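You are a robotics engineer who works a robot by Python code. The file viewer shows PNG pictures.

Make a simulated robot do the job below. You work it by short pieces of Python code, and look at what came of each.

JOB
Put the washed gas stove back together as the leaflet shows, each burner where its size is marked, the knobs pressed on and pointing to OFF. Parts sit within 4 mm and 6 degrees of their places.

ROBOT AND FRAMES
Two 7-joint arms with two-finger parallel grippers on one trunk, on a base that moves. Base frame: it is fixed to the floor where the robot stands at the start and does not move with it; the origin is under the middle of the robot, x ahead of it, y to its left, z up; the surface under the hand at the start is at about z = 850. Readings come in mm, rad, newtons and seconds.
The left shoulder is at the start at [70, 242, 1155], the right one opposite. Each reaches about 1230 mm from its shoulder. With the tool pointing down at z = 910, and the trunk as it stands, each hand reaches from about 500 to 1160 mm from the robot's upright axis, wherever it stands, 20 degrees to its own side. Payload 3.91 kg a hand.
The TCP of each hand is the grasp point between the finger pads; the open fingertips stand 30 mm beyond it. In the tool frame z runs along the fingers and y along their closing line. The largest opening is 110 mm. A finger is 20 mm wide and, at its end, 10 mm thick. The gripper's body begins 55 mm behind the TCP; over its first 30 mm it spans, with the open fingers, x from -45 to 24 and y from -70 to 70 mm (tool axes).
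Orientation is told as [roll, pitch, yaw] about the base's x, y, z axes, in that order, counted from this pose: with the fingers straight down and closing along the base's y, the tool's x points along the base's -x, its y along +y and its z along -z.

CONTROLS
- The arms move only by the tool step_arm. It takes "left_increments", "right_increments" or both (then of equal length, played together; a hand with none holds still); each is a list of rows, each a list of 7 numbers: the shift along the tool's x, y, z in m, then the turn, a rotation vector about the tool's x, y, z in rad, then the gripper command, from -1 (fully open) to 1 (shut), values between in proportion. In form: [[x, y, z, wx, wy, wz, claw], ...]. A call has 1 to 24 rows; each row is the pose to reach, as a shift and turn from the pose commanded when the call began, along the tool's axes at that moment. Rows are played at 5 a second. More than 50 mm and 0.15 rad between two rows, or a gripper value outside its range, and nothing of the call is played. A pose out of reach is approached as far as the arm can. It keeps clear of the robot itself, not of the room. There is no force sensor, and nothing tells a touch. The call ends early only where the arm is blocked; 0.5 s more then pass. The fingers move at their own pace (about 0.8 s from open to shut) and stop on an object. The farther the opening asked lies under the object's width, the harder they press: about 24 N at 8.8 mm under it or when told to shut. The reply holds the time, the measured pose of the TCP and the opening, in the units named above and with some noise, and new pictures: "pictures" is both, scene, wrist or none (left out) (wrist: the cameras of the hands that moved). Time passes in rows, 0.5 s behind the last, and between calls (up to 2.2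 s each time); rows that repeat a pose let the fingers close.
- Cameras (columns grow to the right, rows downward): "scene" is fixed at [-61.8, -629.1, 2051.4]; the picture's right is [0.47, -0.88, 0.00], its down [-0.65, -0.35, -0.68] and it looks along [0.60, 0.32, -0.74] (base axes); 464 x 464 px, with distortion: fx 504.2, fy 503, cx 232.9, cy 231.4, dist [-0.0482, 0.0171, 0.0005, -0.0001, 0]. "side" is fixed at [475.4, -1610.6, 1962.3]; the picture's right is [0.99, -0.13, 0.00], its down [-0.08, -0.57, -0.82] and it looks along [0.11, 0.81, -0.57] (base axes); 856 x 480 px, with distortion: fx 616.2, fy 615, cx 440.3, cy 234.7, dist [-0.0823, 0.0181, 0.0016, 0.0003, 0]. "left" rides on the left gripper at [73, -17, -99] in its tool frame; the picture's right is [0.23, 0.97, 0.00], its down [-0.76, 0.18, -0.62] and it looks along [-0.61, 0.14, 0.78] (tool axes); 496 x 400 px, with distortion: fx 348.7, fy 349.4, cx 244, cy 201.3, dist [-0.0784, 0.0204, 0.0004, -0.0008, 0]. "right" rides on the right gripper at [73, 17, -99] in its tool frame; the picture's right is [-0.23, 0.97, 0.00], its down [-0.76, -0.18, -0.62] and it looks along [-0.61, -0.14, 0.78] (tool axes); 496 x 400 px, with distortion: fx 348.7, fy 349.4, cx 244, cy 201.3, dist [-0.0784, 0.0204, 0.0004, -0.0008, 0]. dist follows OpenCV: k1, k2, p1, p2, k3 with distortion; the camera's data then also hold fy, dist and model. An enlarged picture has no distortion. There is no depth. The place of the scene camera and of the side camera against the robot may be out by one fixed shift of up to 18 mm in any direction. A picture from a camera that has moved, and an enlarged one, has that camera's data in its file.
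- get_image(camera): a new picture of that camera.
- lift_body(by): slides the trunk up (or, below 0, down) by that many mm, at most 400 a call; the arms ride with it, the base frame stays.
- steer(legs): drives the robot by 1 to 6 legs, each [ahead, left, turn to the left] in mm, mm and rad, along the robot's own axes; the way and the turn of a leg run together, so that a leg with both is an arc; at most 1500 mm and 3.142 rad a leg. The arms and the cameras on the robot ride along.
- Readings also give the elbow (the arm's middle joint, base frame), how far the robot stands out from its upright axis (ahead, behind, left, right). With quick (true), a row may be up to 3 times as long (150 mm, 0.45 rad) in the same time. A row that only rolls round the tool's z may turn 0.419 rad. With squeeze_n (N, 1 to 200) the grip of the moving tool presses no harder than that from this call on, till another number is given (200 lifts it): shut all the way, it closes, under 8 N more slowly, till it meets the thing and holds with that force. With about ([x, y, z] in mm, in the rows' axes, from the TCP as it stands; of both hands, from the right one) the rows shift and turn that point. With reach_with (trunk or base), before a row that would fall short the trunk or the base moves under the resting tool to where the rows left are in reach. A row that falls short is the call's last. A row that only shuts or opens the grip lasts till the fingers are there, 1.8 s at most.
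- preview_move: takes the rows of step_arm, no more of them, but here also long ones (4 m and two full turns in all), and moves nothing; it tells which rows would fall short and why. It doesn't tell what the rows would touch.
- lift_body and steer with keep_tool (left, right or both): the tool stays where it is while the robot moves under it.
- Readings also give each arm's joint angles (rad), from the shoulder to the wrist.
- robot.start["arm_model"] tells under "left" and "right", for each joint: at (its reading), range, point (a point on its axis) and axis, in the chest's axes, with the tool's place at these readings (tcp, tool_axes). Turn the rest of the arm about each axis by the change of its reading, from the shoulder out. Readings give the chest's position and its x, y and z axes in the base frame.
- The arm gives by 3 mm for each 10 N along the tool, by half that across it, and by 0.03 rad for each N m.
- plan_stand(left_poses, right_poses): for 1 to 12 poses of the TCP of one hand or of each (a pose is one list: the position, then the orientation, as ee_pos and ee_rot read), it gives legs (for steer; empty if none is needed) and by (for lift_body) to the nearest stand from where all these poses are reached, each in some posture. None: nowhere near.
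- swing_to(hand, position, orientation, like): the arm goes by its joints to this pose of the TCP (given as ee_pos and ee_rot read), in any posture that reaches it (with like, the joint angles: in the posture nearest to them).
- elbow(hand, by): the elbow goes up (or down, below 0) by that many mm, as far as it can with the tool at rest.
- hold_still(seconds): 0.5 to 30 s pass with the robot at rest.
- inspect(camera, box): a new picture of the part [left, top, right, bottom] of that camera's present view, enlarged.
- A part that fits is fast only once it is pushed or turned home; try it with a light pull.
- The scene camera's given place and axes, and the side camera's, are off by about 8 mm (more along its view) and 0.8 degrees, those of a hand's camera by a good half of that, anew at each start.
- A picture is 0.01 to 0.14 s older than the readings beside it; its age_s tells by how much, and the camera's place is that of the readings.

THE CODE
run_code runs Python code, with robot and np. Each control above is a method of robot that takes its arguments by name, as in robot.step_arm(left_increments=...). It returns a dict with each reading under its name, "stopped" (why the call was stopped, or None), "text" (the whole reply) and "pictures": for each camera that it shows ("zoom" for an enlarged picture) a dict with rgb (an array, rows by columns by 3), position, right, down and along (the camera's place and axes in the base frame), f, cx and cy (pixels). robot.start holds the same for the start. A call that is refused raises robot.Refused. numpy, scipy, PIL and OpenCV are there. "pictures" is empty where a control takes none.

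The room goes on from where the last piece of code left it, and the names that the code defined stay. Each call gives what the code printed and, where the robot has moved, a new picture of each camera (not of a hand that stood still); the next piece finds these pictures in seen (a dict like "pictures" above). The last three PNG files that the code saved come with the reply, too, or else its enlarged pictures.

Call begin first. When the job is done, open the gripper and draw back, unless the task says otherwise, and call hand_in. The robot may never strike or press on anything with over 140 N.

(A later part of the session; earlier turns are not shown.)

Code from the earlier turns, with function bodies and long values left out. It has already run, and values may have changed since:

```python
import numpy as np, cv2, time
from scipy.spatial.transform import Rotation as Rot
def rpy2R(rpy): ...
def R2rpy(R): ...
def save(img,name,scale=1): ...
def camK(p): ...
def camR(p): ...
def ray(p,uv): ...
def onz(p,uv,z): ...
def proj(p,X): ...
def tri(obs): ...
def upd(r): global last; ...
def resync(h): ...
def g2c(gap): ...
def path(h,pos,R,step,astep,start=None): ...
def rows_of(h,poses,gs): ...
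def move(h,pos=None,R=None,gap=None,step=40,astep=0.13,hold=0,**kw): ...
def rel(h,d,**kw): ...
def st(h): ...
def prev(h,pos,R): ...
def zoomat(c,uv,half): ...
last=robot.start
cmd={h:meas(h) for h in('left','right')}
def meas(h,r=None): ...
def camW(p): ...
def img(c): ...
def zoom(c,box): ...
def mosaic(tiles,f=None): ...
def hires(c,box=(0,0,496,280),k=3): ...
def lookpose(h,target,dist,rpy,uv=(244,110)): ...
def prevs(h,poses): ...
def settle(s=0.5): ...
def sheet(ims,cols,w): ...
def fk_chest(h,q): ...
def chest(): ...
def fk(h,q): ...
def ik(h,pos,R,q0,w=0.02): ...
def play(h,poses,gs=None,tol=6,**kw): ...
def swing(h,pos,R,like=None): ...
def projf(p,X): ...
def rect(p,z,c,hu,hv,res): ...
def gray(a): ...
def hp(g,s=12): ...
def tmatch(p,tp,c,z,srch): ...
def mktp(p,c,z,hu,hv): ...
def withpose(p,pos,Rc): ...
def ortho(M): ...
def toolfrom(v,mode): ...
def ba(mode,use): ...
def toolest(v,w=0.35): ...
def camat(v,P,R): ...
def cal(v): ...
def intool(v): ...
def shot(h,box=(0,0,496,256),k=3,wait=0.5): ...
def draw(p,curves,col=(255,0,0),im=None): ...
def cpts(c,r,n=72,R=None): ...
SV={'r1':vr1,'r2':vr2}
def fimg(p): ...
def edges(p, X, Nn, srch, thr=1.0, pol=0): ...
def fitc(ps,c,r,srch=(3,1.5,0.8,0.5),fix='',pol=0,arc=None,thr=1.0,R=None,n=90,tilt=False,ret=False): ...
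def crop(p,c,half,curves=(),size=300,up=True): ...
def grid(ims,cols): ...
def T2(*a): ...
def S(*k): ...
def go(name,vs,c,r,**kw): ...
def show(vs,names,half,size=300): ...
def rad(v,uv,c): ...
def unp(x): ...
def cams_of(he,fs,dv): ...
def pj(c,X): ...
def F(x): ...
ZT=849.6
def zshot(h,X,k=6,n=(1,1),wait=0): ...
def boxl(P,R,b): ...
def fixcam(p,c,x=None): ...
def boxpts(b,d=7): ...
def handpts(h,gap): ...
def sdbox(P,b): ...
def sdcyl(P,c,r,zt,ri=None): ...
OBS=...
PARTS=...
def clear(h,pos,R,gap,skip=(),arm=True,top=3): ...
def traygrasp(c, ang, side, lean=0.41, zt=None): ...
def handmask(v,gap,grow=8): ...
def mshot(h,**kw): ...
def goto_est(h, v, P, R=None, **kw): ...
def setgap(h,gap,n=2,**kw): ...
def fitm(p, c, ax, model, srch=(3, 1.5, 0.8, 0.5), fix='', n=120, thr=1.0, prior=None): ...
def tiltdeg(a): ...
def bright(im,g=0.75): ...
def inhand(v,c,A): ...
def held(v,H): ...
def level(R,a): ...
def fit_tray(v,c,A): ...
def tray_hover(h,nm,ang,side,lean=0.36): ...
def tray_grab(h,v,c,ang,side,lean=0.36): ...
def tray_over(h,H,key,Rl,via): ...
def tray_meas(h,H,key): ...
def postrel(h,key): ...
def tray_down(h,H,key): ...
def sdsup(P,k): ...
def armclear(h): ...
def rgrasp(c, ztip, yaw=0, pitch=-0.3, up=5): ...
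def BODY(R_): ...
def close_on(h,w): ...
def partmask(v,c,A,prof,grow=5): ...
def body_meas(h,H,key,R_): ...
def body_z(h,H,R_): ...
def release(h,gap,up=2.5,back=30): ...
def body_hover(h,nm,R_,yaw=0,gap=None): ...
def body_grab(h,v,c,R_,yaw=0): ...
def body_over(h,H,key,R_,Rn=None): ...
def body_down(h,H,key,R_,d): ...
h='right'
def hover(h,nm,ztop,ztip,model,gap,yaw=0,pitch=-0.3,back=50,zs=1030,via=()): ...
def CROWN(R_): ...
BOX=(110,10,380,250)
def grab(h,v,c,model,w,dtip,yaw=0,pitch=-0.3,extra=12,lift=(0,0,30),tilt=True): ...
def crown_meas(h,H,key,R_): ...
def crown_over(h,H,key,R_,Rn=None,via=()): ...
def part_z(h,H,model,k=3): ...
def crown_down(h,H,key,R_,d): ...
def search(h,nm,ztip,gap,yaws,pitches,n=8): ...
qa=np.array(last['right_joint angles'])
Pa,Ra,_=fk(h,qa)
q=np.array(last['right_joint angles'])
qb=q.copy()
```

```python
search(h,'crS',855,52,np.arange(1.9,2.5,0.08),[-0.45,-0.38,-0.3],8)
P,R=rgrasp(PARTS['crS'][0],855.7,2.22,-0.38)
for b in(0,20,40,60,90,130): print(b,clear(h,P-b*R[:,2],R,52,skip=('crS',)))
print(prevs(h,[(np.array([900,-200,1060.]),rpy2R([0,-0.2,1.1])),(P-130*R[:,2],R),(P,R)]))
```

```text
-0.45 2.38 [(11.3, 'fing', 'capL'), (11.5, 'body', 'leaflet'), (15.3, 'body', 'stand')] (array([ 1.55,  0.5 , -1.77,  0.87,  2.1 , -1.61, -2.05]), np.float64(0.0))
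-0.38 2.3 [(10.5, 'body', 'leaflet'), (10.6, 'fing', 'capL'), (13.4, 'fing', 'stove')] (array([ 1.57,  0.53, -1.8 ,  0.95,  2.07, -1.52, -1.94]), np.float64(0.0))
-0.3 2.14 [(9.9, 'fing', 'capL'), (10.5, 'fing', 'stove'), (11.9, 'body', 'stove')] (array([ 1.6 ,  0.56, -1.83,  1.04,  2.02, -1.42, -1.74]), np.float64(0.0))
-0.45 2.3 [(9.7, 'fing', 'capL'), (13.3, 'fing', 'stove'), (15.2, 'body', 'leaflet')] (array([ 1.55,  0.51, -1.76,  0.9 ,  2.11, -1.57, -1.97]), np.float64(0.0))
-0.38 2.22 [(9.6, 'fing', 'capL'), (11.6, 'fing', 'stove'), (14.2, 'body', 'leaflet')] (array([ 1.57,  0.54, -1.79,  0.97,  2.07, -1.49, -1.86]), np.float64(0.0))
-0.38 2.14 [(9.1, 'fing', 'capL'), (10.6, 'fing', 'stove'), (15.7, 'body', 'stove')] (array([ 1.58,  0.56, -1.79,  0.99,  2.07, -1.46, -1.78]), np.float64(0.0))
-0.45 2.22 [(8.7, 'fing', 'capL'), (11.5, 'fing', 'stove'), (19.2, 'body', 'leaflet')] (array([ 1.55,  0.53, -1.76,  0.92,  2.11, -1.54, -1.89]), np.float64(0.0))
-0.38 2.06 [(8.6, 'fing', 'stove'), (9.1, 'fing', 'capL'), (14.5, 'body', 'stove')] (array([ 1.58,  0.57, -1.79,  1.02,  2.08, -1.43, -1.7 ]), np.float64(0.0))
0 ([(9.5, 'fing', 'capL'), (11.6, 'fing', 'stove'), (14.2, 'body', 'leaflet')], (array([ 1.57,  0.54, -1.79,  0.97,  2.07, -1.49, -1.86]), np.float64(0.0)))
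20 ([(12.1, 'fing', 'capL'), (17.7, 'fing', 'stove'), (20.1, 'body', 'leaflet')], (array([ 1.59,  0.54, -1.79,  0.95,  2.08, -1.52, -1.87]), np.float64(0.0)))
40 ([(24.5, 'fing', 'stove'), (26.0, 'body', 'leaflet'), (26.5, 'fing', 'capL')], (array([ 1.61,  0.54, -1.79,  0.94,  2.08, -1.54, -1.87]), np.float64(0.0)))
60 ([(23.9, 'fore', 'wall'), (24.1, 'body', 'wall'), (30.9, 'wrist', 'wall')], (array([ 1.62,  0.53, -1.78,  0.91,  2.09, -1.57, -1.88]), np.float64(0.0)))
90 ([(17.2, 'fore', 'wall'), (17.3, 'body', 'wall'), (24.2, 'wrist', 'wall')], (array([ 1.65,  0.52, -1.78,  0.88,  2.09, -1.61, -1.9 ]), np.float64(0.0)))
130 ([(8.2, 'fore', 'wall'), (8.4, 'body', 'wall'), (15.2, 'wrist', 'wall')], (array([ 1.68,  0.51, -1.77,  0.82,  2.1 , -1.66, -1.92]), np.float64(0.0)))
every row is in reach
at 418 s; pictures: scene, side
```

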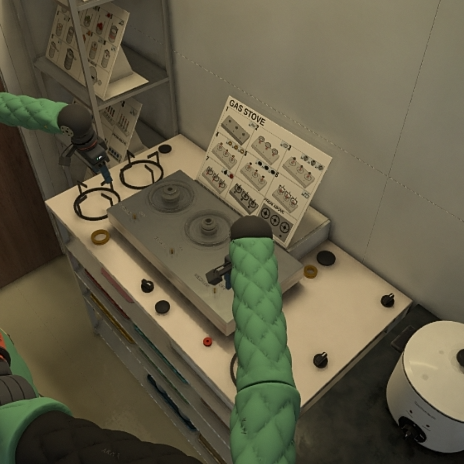

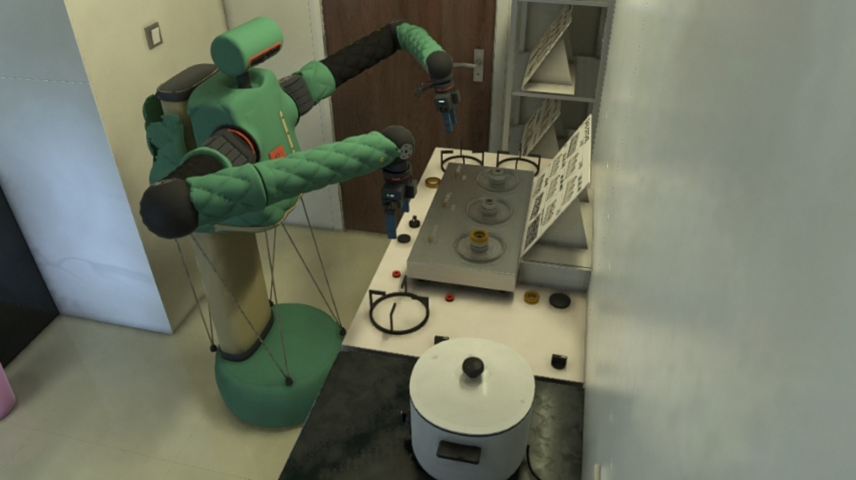

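```python
def checkpath(h,wps,gap,skip=(),step=35):
    cur=cmd[h];worst=[]
    for p,R_ in wps:
        for pp,rr in path(h,p,R_,step,0.3,start=cur): worst.append(clear(h,pp,rr,gap,skip=skip,top=1)[0][0])
        cur=(np.array(p,float),R_)
    return sorted(worst)[:3]
YAW,PITCH=2.2,-0.36
P,R=rgrasp(PARTS['crS'][0],855.7,YAW,PITCH)
wps=[([850,-210,1060],rpy2R([0,-0.1,1.1])),([920,-200,1000],R),(P-40*R[:,2]+[-5,-45,20],R),(P-40*R[:,2],R)]
print(checkpath(h,wps,52,('crS',)))
for (p,r_),s in zip(wps,(30,25,15,10)): move(h,p,r_,gap=52,step=s)
v=mshot(h);st(h);print(armclear(h))
c,A,i,cu=fitm(v,np.r_[PARTS['crS'][0],863.6],[0,0,1],CROWN(21),fix='ab');print(c,i)
save(bright(draw(v,cu)),'a.png')
```

```text
[(23.1, 'fing', 'stove'), (34.3, 'body', 'wall'), (36.8, 'body', 'wall')]
right pos [996.365 -89.042 920.8  ] rpy [ 0.005 -0.36   2.197] gap 51.4 cmd [995.904 -89.715 921.213] [-0.   -0.36  2.2 ] q [1.663, 0.562, -1.873, 1.012, 2.124, -1.482, -1.833] t 427.8
([(31.6, 'wall'), (75.7, 'leaflet')], array([ 560., -308., 1188.]))
[982.721 -71.525 863.264] [(111, 112, -0.0), (116, 116, -0.01), (43, 43, 0.02), (39, 39, 0.02)]
at 428 s; pictures: scene, right, side, a.png
```

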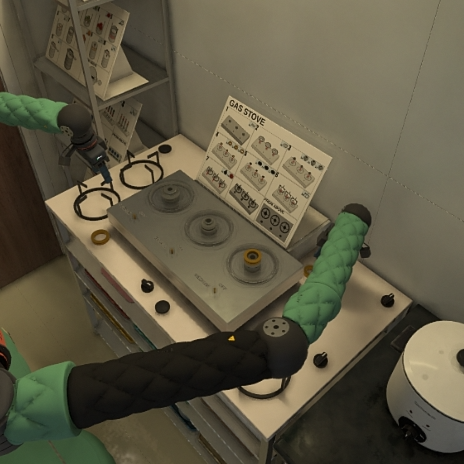

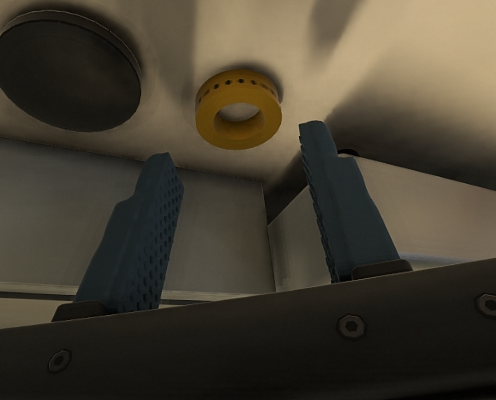

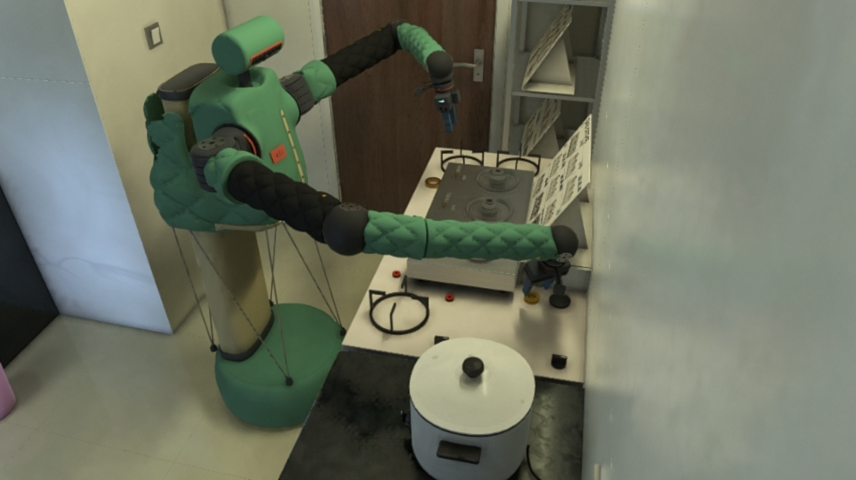

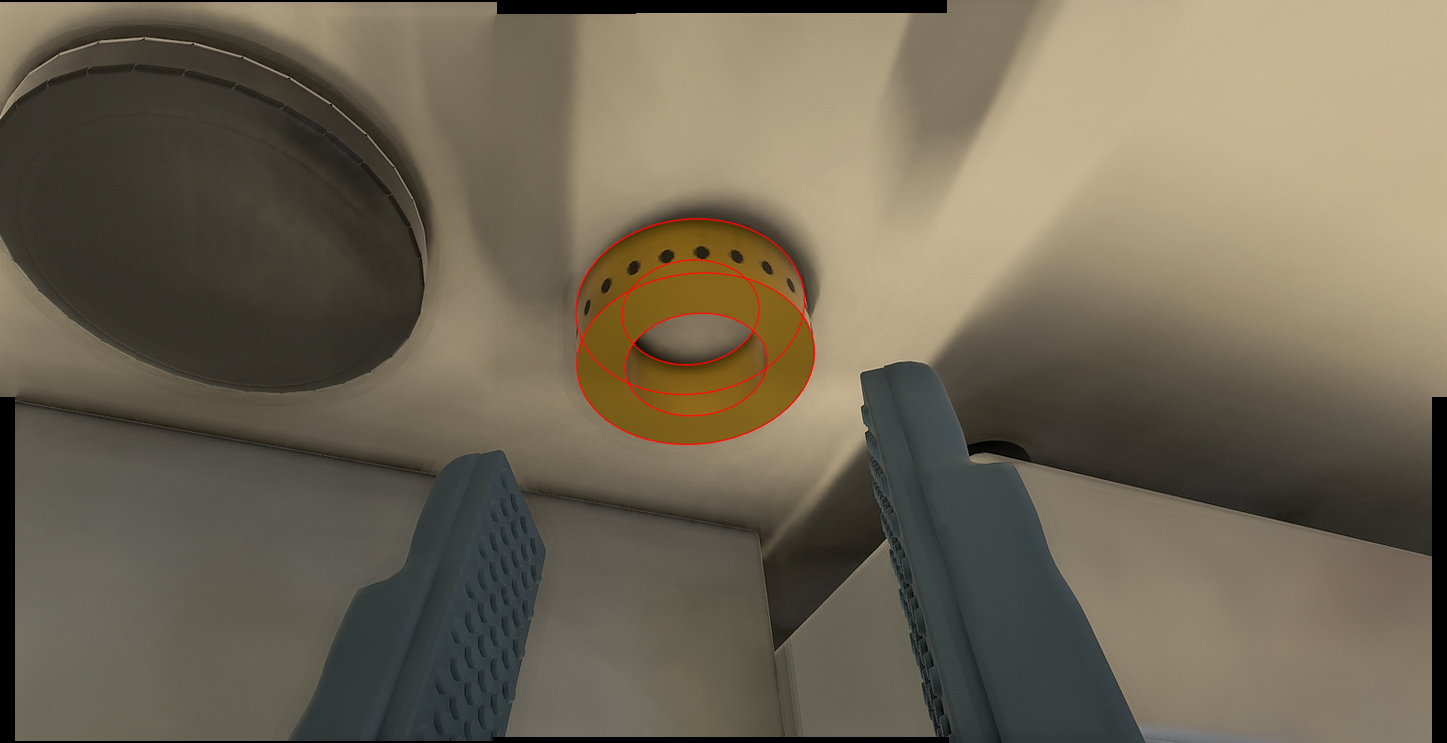

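```python
H=grab(h,v,c,CROWN(21),42,8,yaw=YAW,pitch=PITCH,extra=10,lift=(8,-20,25))
R=cmd[h][1]
rel(h,[-5,-45,25],step=12)
move(h,[920,-200,1000],R,step=18)
def turnz(h,pos,a,step=25):
    # yaw about the vertical by a, so that a held part stays level
    p0,Ra=cmd[h];n=int(max(1,np.ceil(abs(a)/0.11),np.ceil(np.linalg.norm(np.array(pos)-p0)/step)))
    return play(h,[(p0+(np.array(pos)-p0)*i/n,Rot.from_euler('z',a*i/n).as_matrix()@Ra) for i in range(1,n+1)])
turnz(h,[790,-170,1070],-YAW)
d=crown_over(h,H,'S',21,via=[[780,100,1075]]);print(d)
```

```text
down [982.411 -71.711 863.502] [(110, 112, -0.0), (120, 120, 0.01), (42, 42, -0.0), (37, 38, -0.01)] (array([-1.863, -0.191, 21.815]), array([-0.354, -0.003, -0.935]))
gap 40.4
held [990.991 -92.691 898.383] [0.002 0.    1.   ] [(73, 73, -0.01), (120, 120, 0.02), (40, 40, 0.0), (36, 37, 0.0)] (array([-1.628,  0.047, 21.802]), array([-0.354, -0.001, -0.935]))
crown [ 819.034  206.755 1017.222] [0.004 0.001 1.   ] [(80, 80, -0.0), (120, 120, 0.02), (38, 38, -0.01), (36, 37, -0.0)]
body [819.231 207.116 977.065] [(72, 72, -0.01), (80, 80, -0.06), (70, 79, 0.01), (42, 42, 0.04)]
body z fixed [819.938 206.966 976.1  ]
offset [  0.25    0.379 -27.158] [  0.956   0.228 -28.122]
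crown [818.845 207.781 994.557] [0.004 0.003 1.   ] [(78, 81, -0.01), (120, 120, 0.02), (40, 40, -0.0), (30, 37, -0.01)]
body [818.656 207.654 976.837] [(0, 0, 0), (0, 0, 0), (61, 61, 0.02), (42, 42, -0.02)]
body z fixed [819.213 207.549 976.1  ]
offset [-0.14  -0.088 -4.72 ] [ 0.416 -0.193 -5.457]
[ 0.138 -0.141 -5.089]
at 451 s; pictures: scene, right, side, b.png, a.png
```

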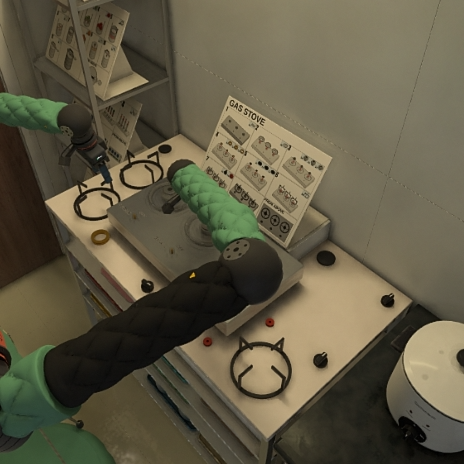

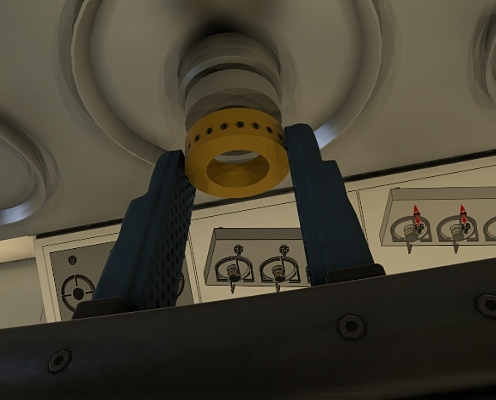

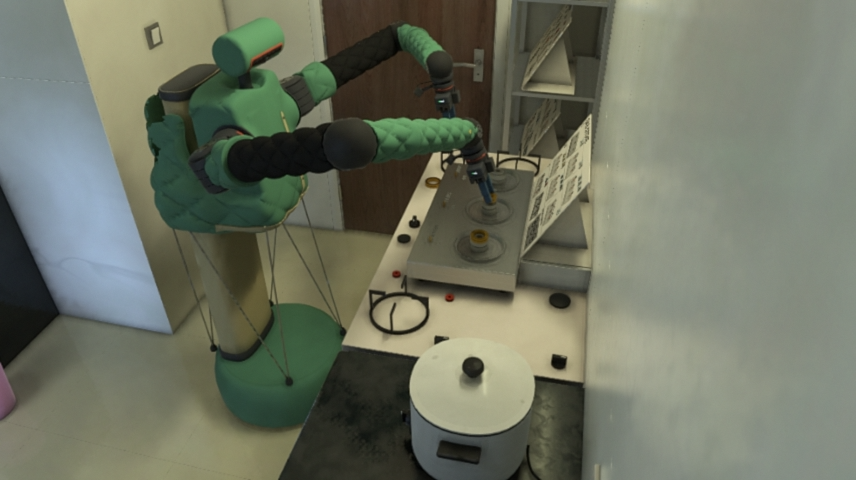

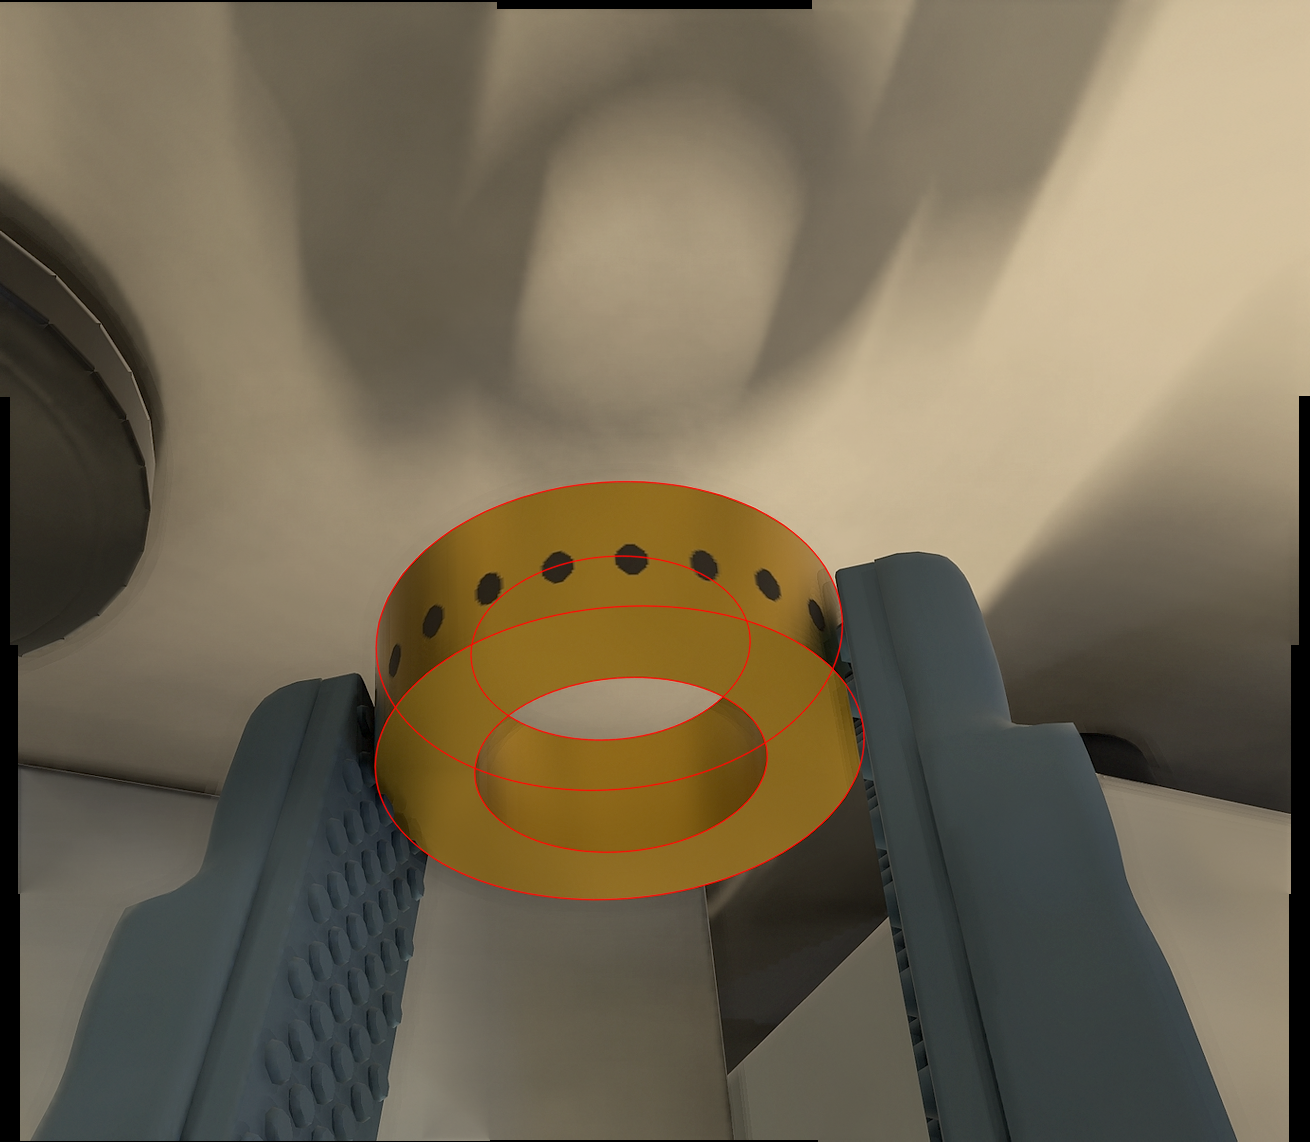

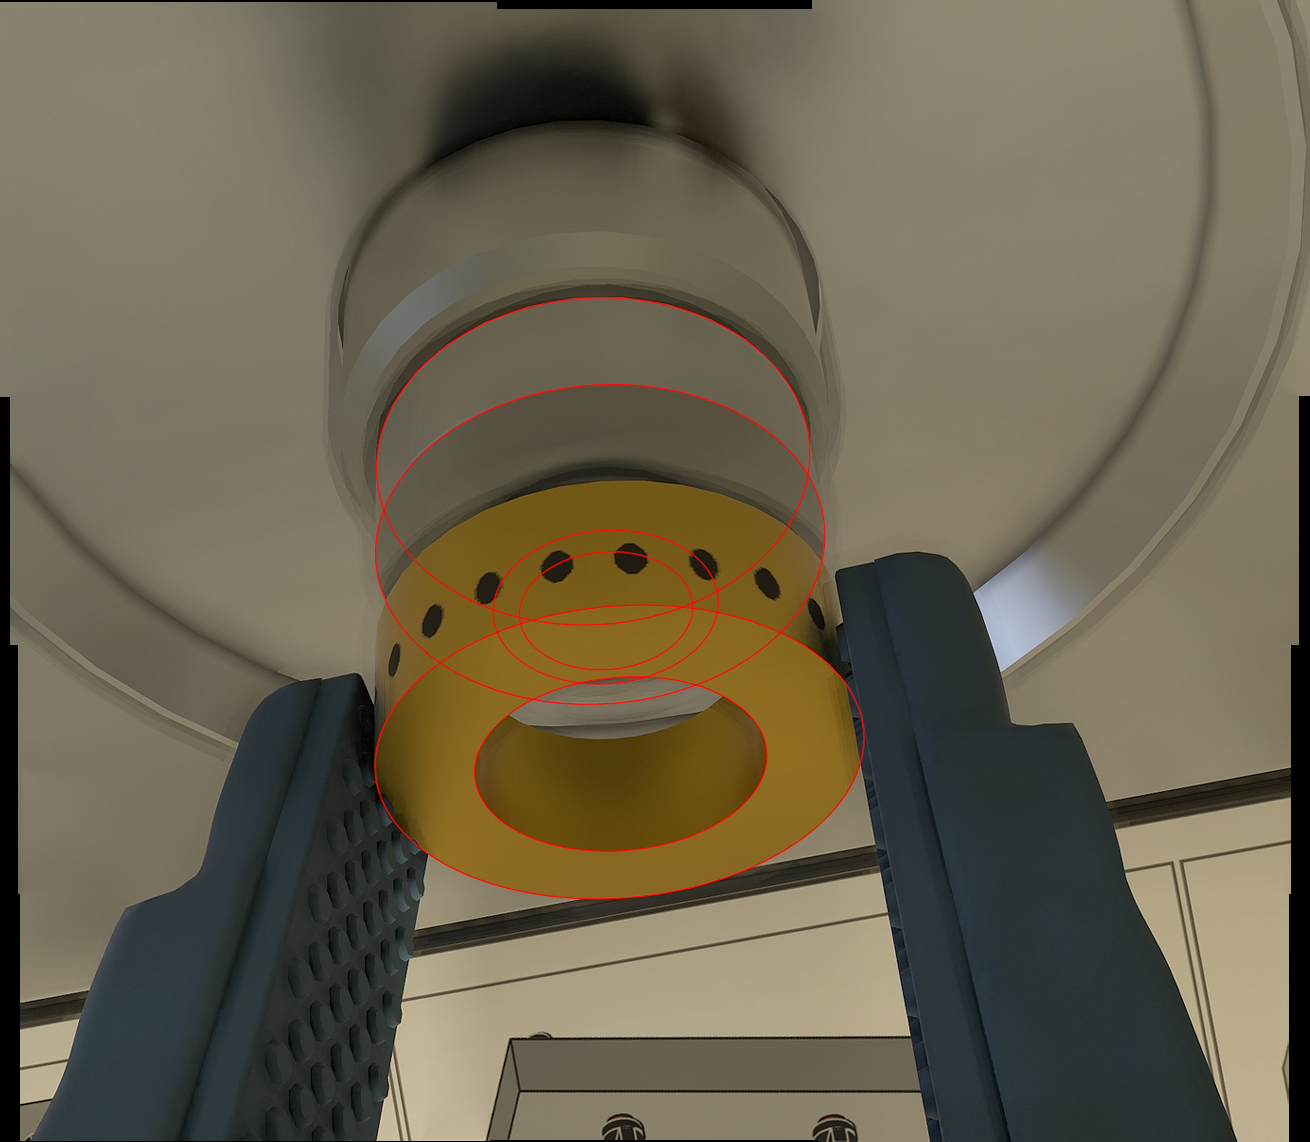

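```python
crown_down(h,H,'S',21,d)
move(h,[680,-120,1120],[0,-0.1,0],step=30)
h='left'
v,c=hover(h,'crL',863.6,ZT+5,CROWN(29),72)
```

```text
top [818.63 207.71 983.54] tilt 0.7 slip [ 0.97  0.17 -1.31] lag [0.16 0.43 1.09] [76, 118, 39, 5]
placed [819.499 207.151 982.207] [ 0.002 -0.001  1.   ] [(119, 120, -0.01), (120, 120, 0.03), (25, 42, -0.13)]
rel body [ 0.472 -0.481  6.68 ] [(42, 42, 0.02), (51, 51, -0.0)]
[576.881 472.5   883.26 ] ([(32.1, 'body', 'stove'), (37.7, 'fing', 'stove'), (39.7, 'fing', 'supB')], (array([ 1.63,  1.19, -1.85,  2.41, -2.01,  1.32, -1.84]), np.float64(0.0)))
left pos [563.48  473.409 930.8  ] rpy [-0.003 -0.3    0.   ] gap 72.3 cmd [562.105 472.5   931.027] [-0.  -0.3  0. ] q [1.691, 1.223, -1.796, 2.473, -1.93, 1.377, -1.841] t 467.3
[583.994 473.318 863.098] [0. 0. 1.] [(120, 120, 0.0), (120, 120, -0.0), (39, 40, 0.01), (40, 40, 0.01)]
at 467 s; pictures: scene, right, left, side, b.png, a.png
```

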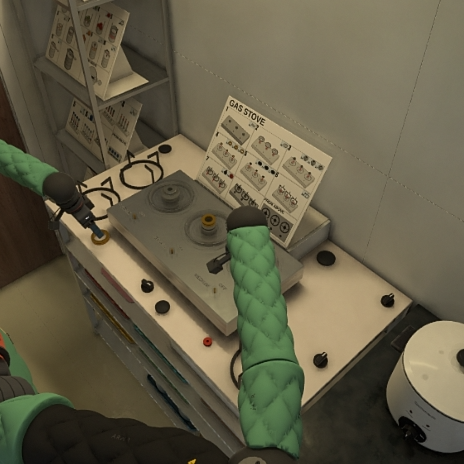

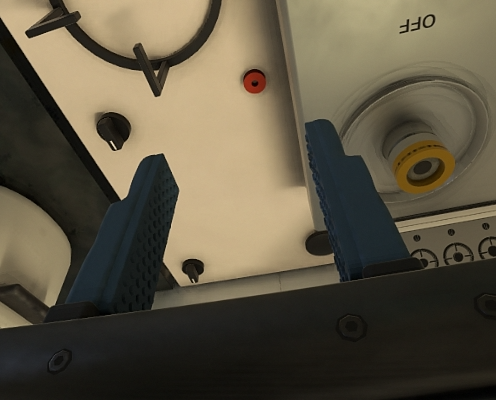

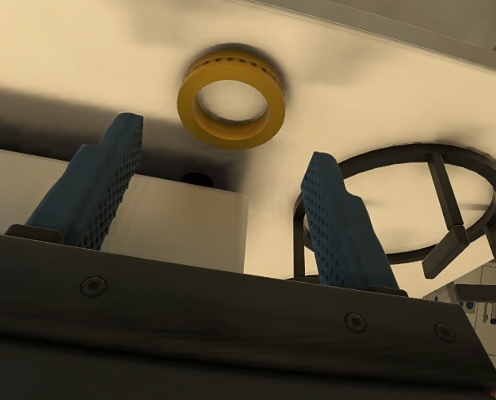

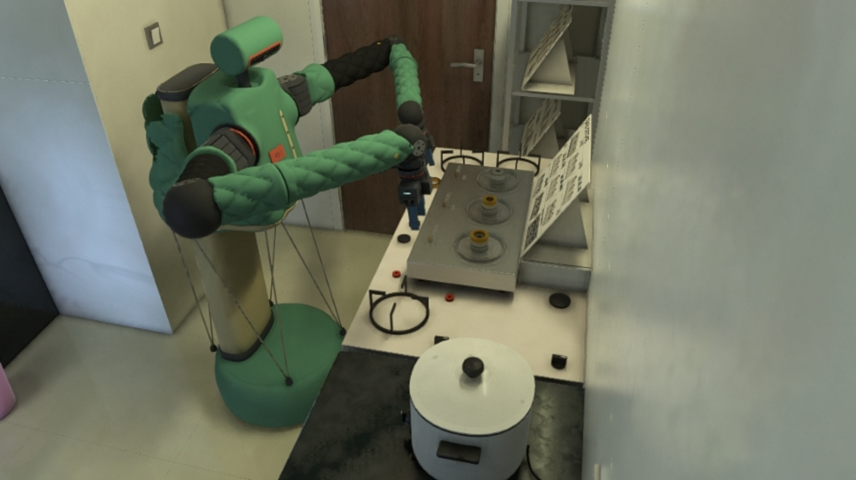

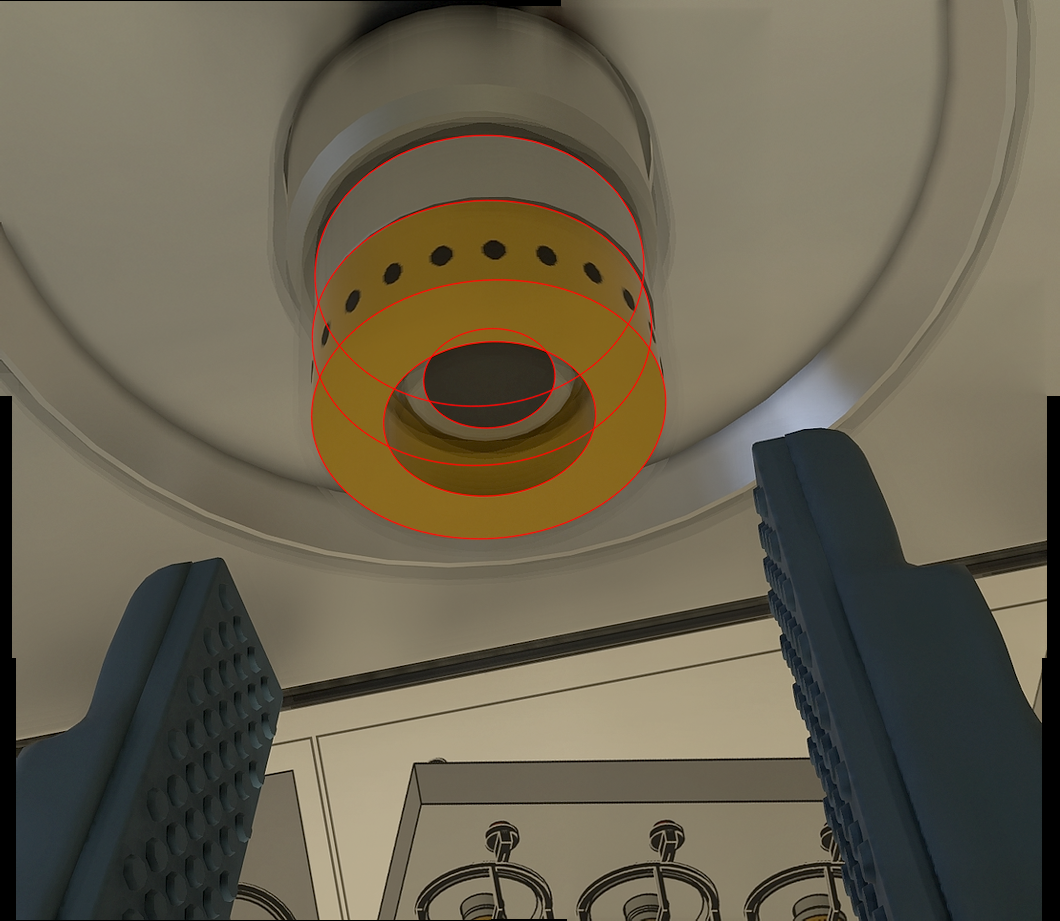

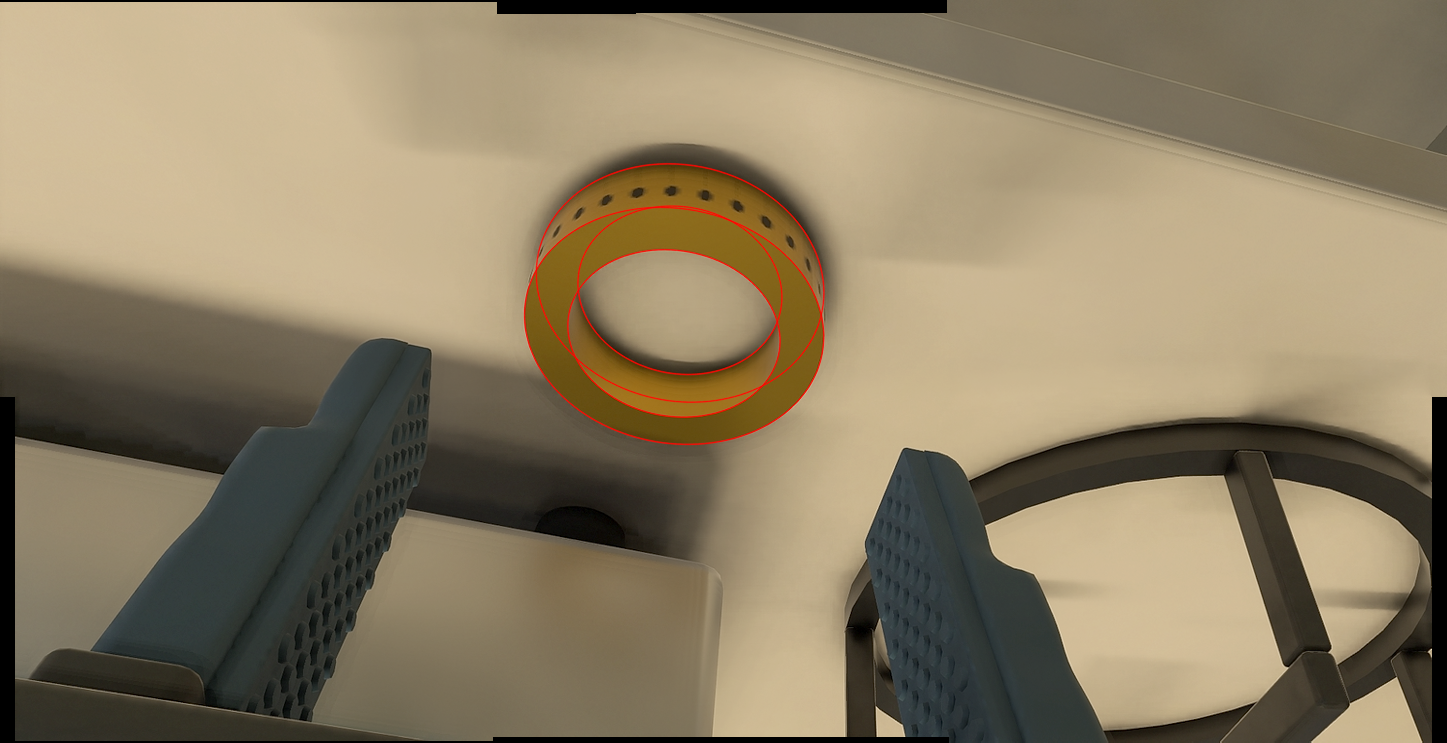

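```python
H=grab(h,v,c,CROWN(29),58,8.5,lift=(-5,0,30))
d=crown_over(h,H,'L',29);print(d)
if np.linalg.norm(d[:2])<1.6: crown_down(h,H,'L',29,d)
```

```text
down [583.864 472.227 863.831] [(119, 119, -0.0), (120, 120, 0.01), (39, 39, 0.01), (41, 41, -0.02)] (array([-1.734, -0.431, 21.666]), array([-0.297,  0.004, -0.955]))
gap 57.4
held [578.124 473.475 902.79 ] [0.001 0.001 1.   ] [(87, 87, -0.01), (120, 120, 0.01), (39, 39, 0.01), (41, 41, 0.01)] (array([-1.115,  0.153, 21.74 ]), array([-0.295,  0.003, -0.955]))
crown [ 820.224  397.557 1017.544] [ 0.001 -0.     1.   ] [(79, 79, -0.01), (120, 120, 0.02), (39, 39, 0.0), (41, 41, 0.0)]
body [818.307 396.027 976.314] [(31, 31, -0.01), (50, 51, -0.0), (66, 68, 0.02), (37, 37, -0.01)]
body z fixed [818.434 396.042 976.1  ]
offset [ -1.899  -1.536 -28.23 ] [ -1.772  -1.521 -28.444]
crown [818.329 396.363 995.848] [ 0.001 -0.001  1.   ] [(83, 83, -0.01), (120, 120, 0.03), (39, 39, -0.01), (41, 41, -0.0)]
body [818.563 396.041 977.341] [(0, 0, 0), (0, 0, 0), (55, 55, 0.04), (39, 39, -0.04)]
body z fixed [819.319 396.111 976.1  ]
offset [ 0.253 -0.329 -5.507] [ 1.008 -0.259 -6.748]
[ 0.631 -0.294 -6.128]
top [818.21 396.3  982.85] tilt 0.0 slip [-0.07 -0.    0.14] lag [0.41 1.26 3.11] [62, 120, 20, 0]
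placed [818.55  396.606 983.146] [ 0.001 -0.001  1.   ] [(117, 117, -0.01), (120, 120, 0.02), (39, 39, 0.01)]
rel body [-0.059 -0.228  6.638] [(39, 39, 0.01), (51, 51, -0.0)]
at 491 s; pictures: scene, left, side, a.png, b.png
```

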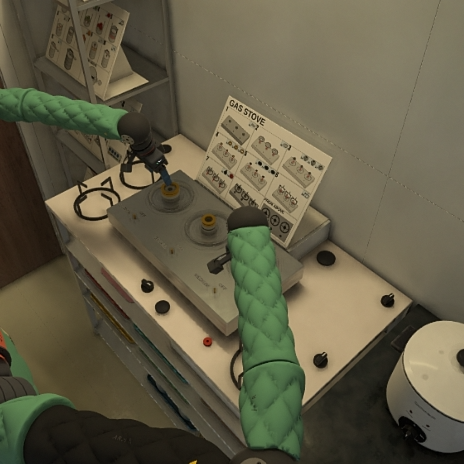

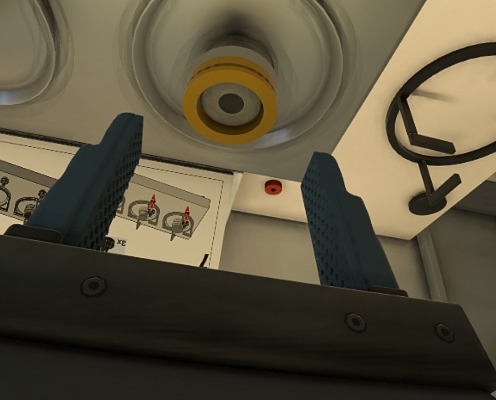

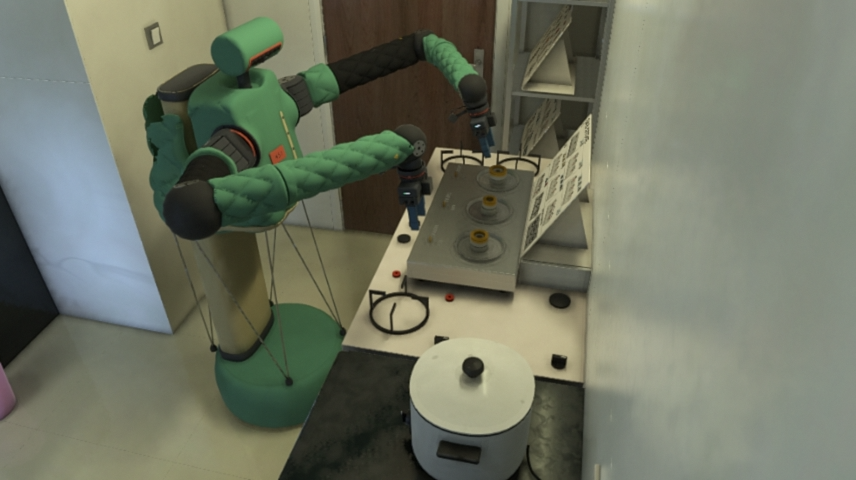

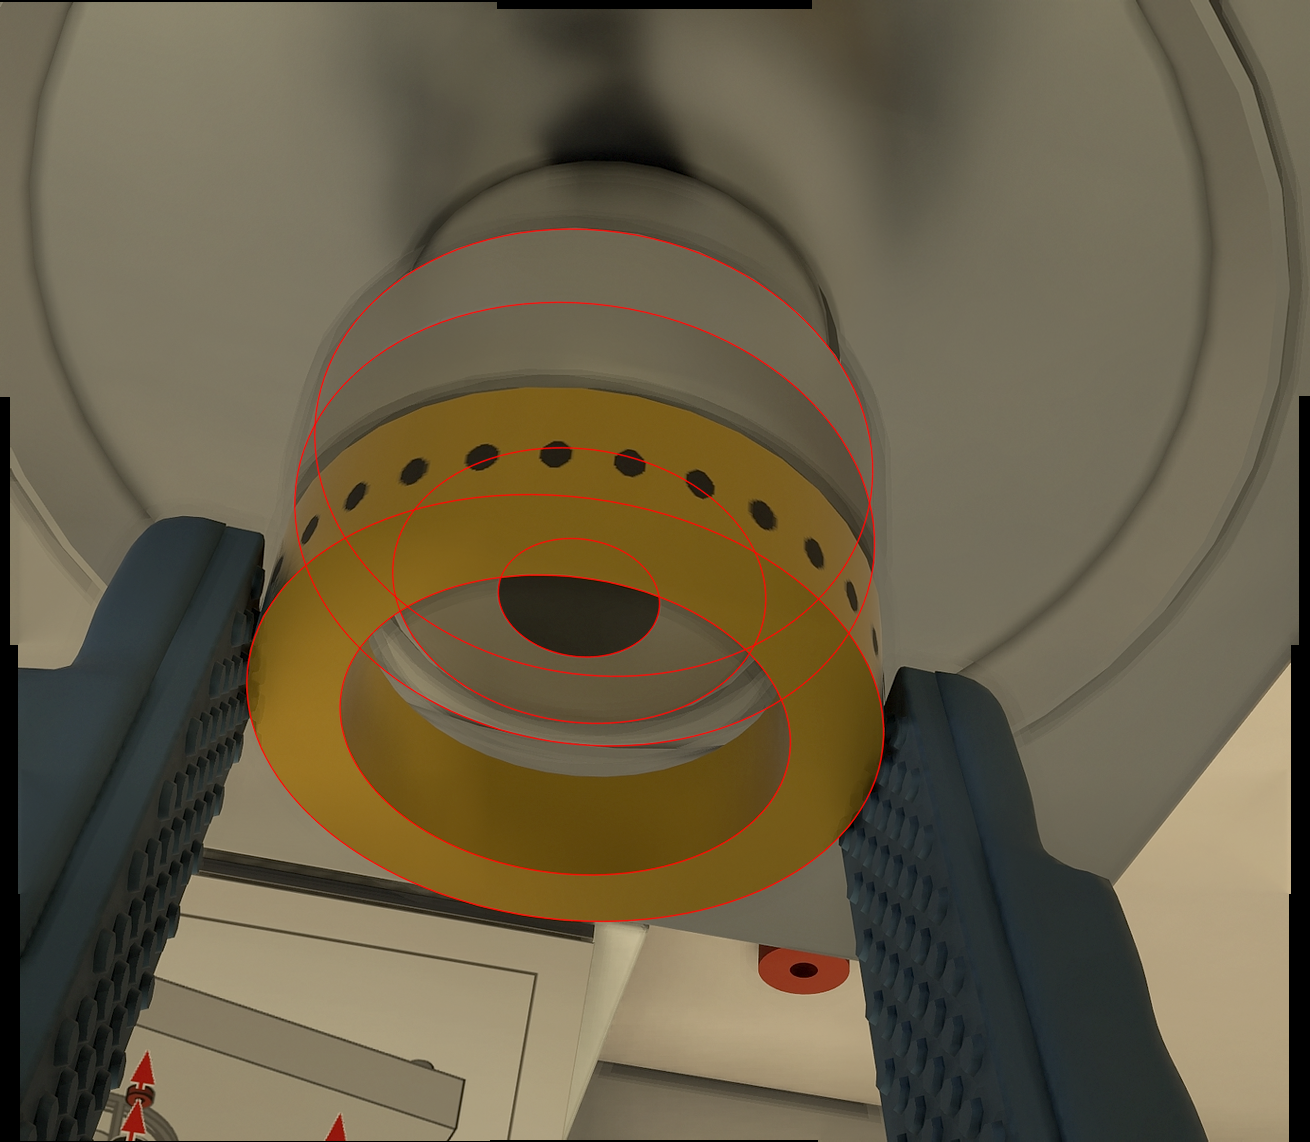

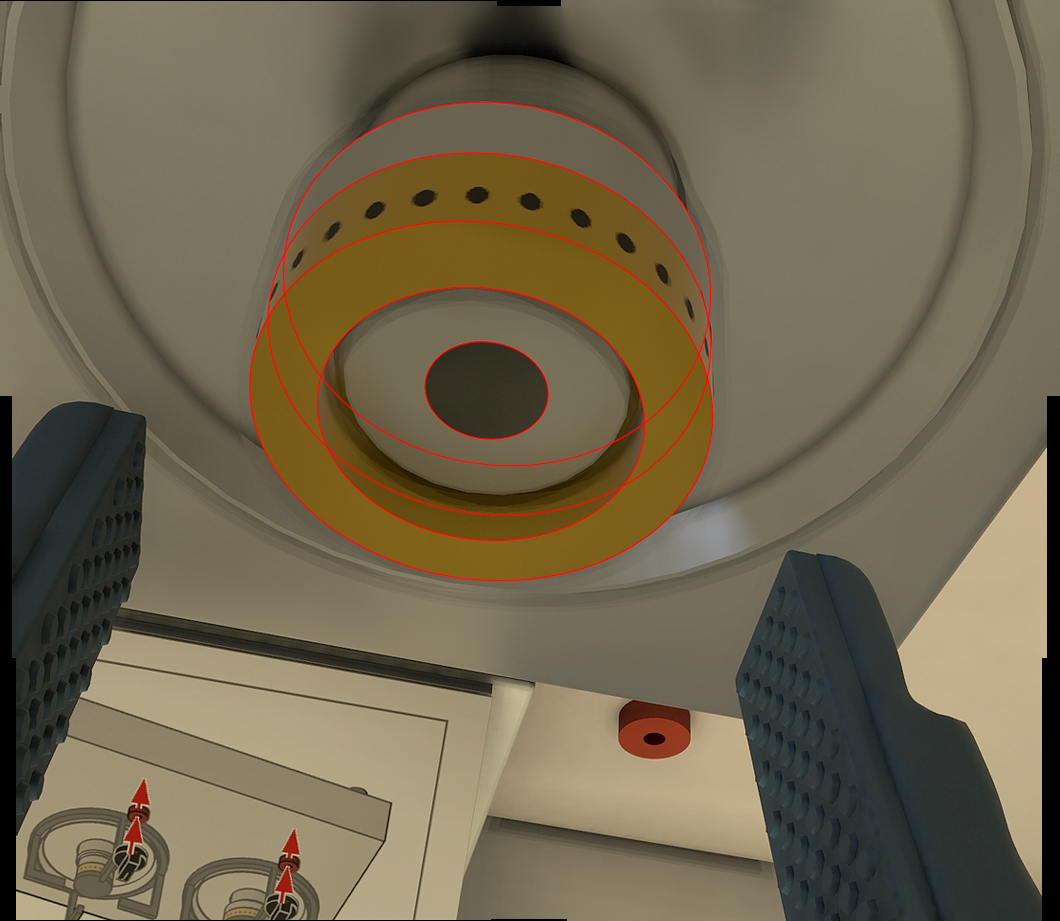

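```python
move('left',[640,520,1110],[0,-0.2,0],step=30)
h='right'
P,R=rgrasp(PARTS['capS'][0],ZT+5,0,-0.3);print(P,clear(h,P,R,58,skip=('capS',)))
move(h,[590,100,1040],R,gap=58,step=25)
move(h,P+[0,0,90],R,step=20);v0=mshot(h,box=BOX,k=5)
move(h,P-30*R[:,2],R,step=15);v=mshot(h,box=BOX,k=5);st(h)
SV['s1']=v0;SV['s2']=v
go('capSt',['s1','s2','r6','r7'],[571.3,121.1,861],21.5,arc=(0,1),srch=(3,2,1,.5))
save(grid(show(['s1','s2'],['capSt'],30,700),2),'a.png')
```

```text
[563.981 121.1   883.26 ] ([(23.6, 'fing', 'knobC'), (44.2, 'body', 'stove'), (50.6, 'fing', 'stove')], (array([ 1.78,  0.65, -2.02,  2.36,  1.15, -1.28,  1.78]), np.float64(0.0)))
right pos [553.963 120.734 911.5  ] rpy [-0.    -0.299 -0.002] gap 58.4 cmd [555.115 121.1   911.92 ] [-0.  -0.3  0. ] q [1.974, 0.604, -2.128, 2.414, 1.234, -1.18, 1.85] t 500.6
capSt [570.98 121.16 861.28  21.54] [(13, 0.61), (45, 0.03), (9, 0.79), (45, 0.06)]
at 501 s; pictures: scene, right, left, side, a.png
```

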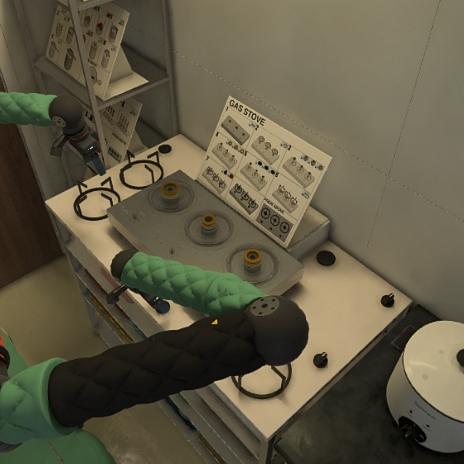

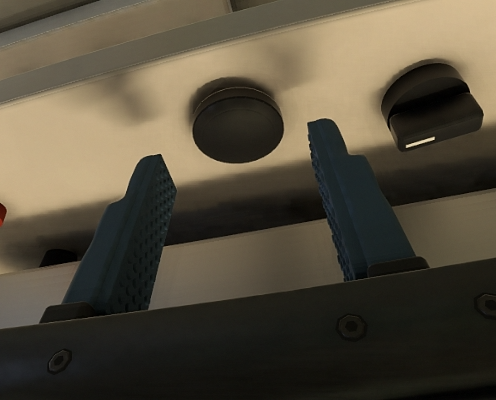

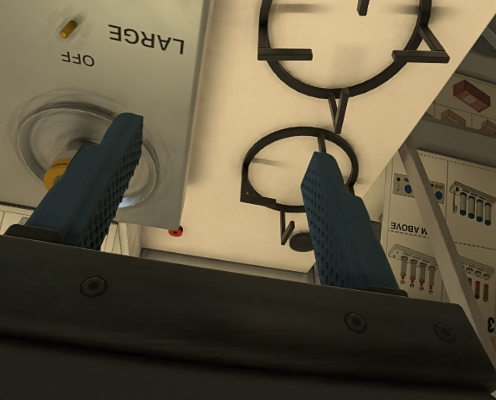

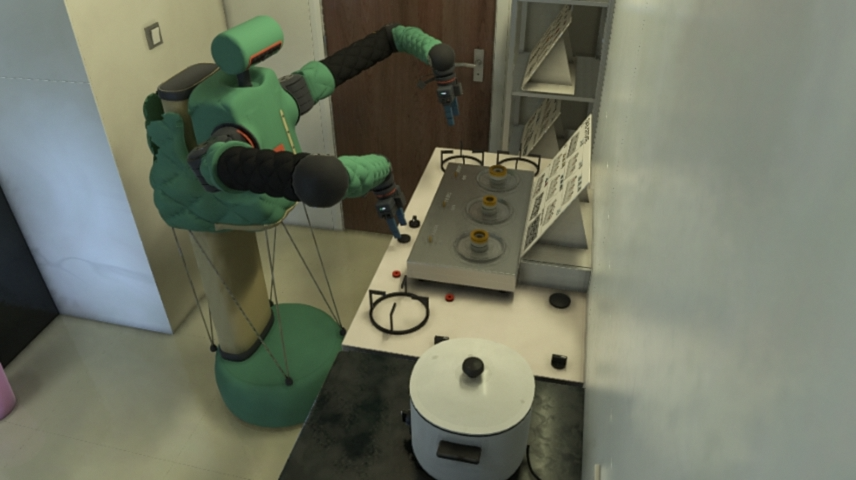

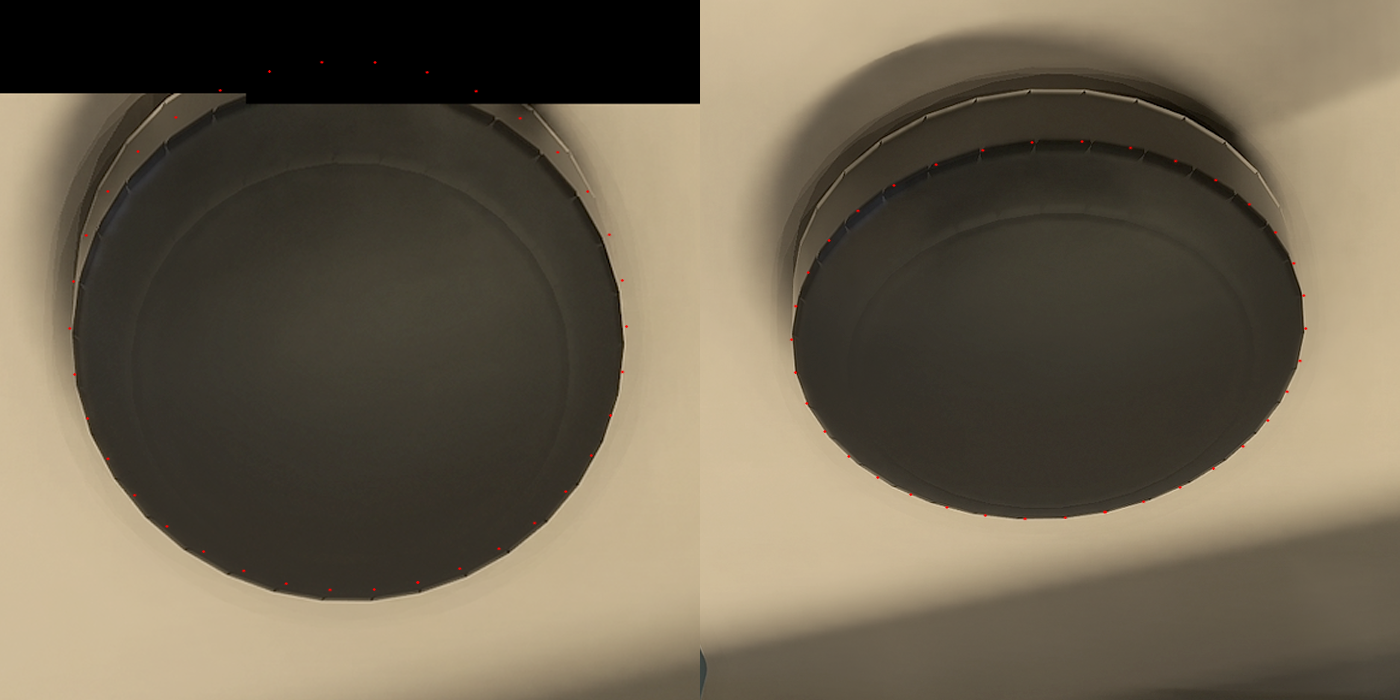

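```python
for k in('s1','s2','r6','r7','c21','c14','l2'):
    x,i=fitc([SV[k]],[571.2,121.1,861.3],21.5,arc=(-0.1,1),srch=(2,1,.5,.3),fix='z')
    xb,ib=fitc([SV[k]],x[:3]-[0,0,5.5],x[3],arc=(-1,-0.5),srch=(.8,.5,.3),fix='uvr')
    print(k,x,i,(xb-x)[2].round(2),ib)
for k in('k1','k2','r2'):
    x,i=fitc([SV[k]],[1058.5,-67.5,861.3],29.4,arc=(-0.1,1),srch=(2,1,.5,.3),fix='z');print(k,x,i)
for k in('l4','l5'):
    x,i=fitc([handmask(SV[k],110)],[1015,709,861.3],25.4,arc=(-0.1,1),srch=(4,2,1,.5,.3),fix='z');print(k,x,i)
sd=fixcam(img('side'),'side');z=fixcam(zoomat('side',projf(sd,np.array([1058.5,-67.5,858])),20),'side')
save(crop(z,[1058.5,-67.5,858],40,[cpts([1058.5,-67.5,861.3],29.4),cpts([1058.5,-67.5,850.2],20)],700),'a.png')
```

```text
s1 [572.091 120.852 861.3    21.385] [(48, 0.02)] -6.43 [(9, 0.04)]
s2 [571.071 121.104 861.3    21.409] [(48, 0.02)] -6.49 [(23, 0.03)]
r6 [571.314 120.123 861.3    21.366] [(48, 0.02)] -6.84 [(22, 0.05)]
r7 [571.077 121.384 861.3    21.375] [(48, 0.02)] -6.81 [(18, 0.05)]
c21 [571.918 121.381 861.3    21.353] [(47, 0.03)] -6.12 [(14, 0.63)]
c14 [572.779 121.559 861.3    21.2  ] [(28, 0.04)] -0.92 [(7, 0.02)]
l2 [571.653 120.772 861.3    21.371] [(48, 0.02)] -5.66 [(18, 0.05)]
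k1 [1058.877  -67.319  861.3     29.313] [(48, 0.03)]
k2 [1058.276  -68.181  861.3     29.333] [(29, 0.03)]
r2 [1058.83   -67.303  861.3     29.397] [(48, 0.03)]
l4 [1014.961  706.796  861.3     25.419] [(35, 0.03)]
l5 [1015.736  707.843  861.3     25.39 ] [(20, 0.02)]
at 501 s; pictures: a.png
```

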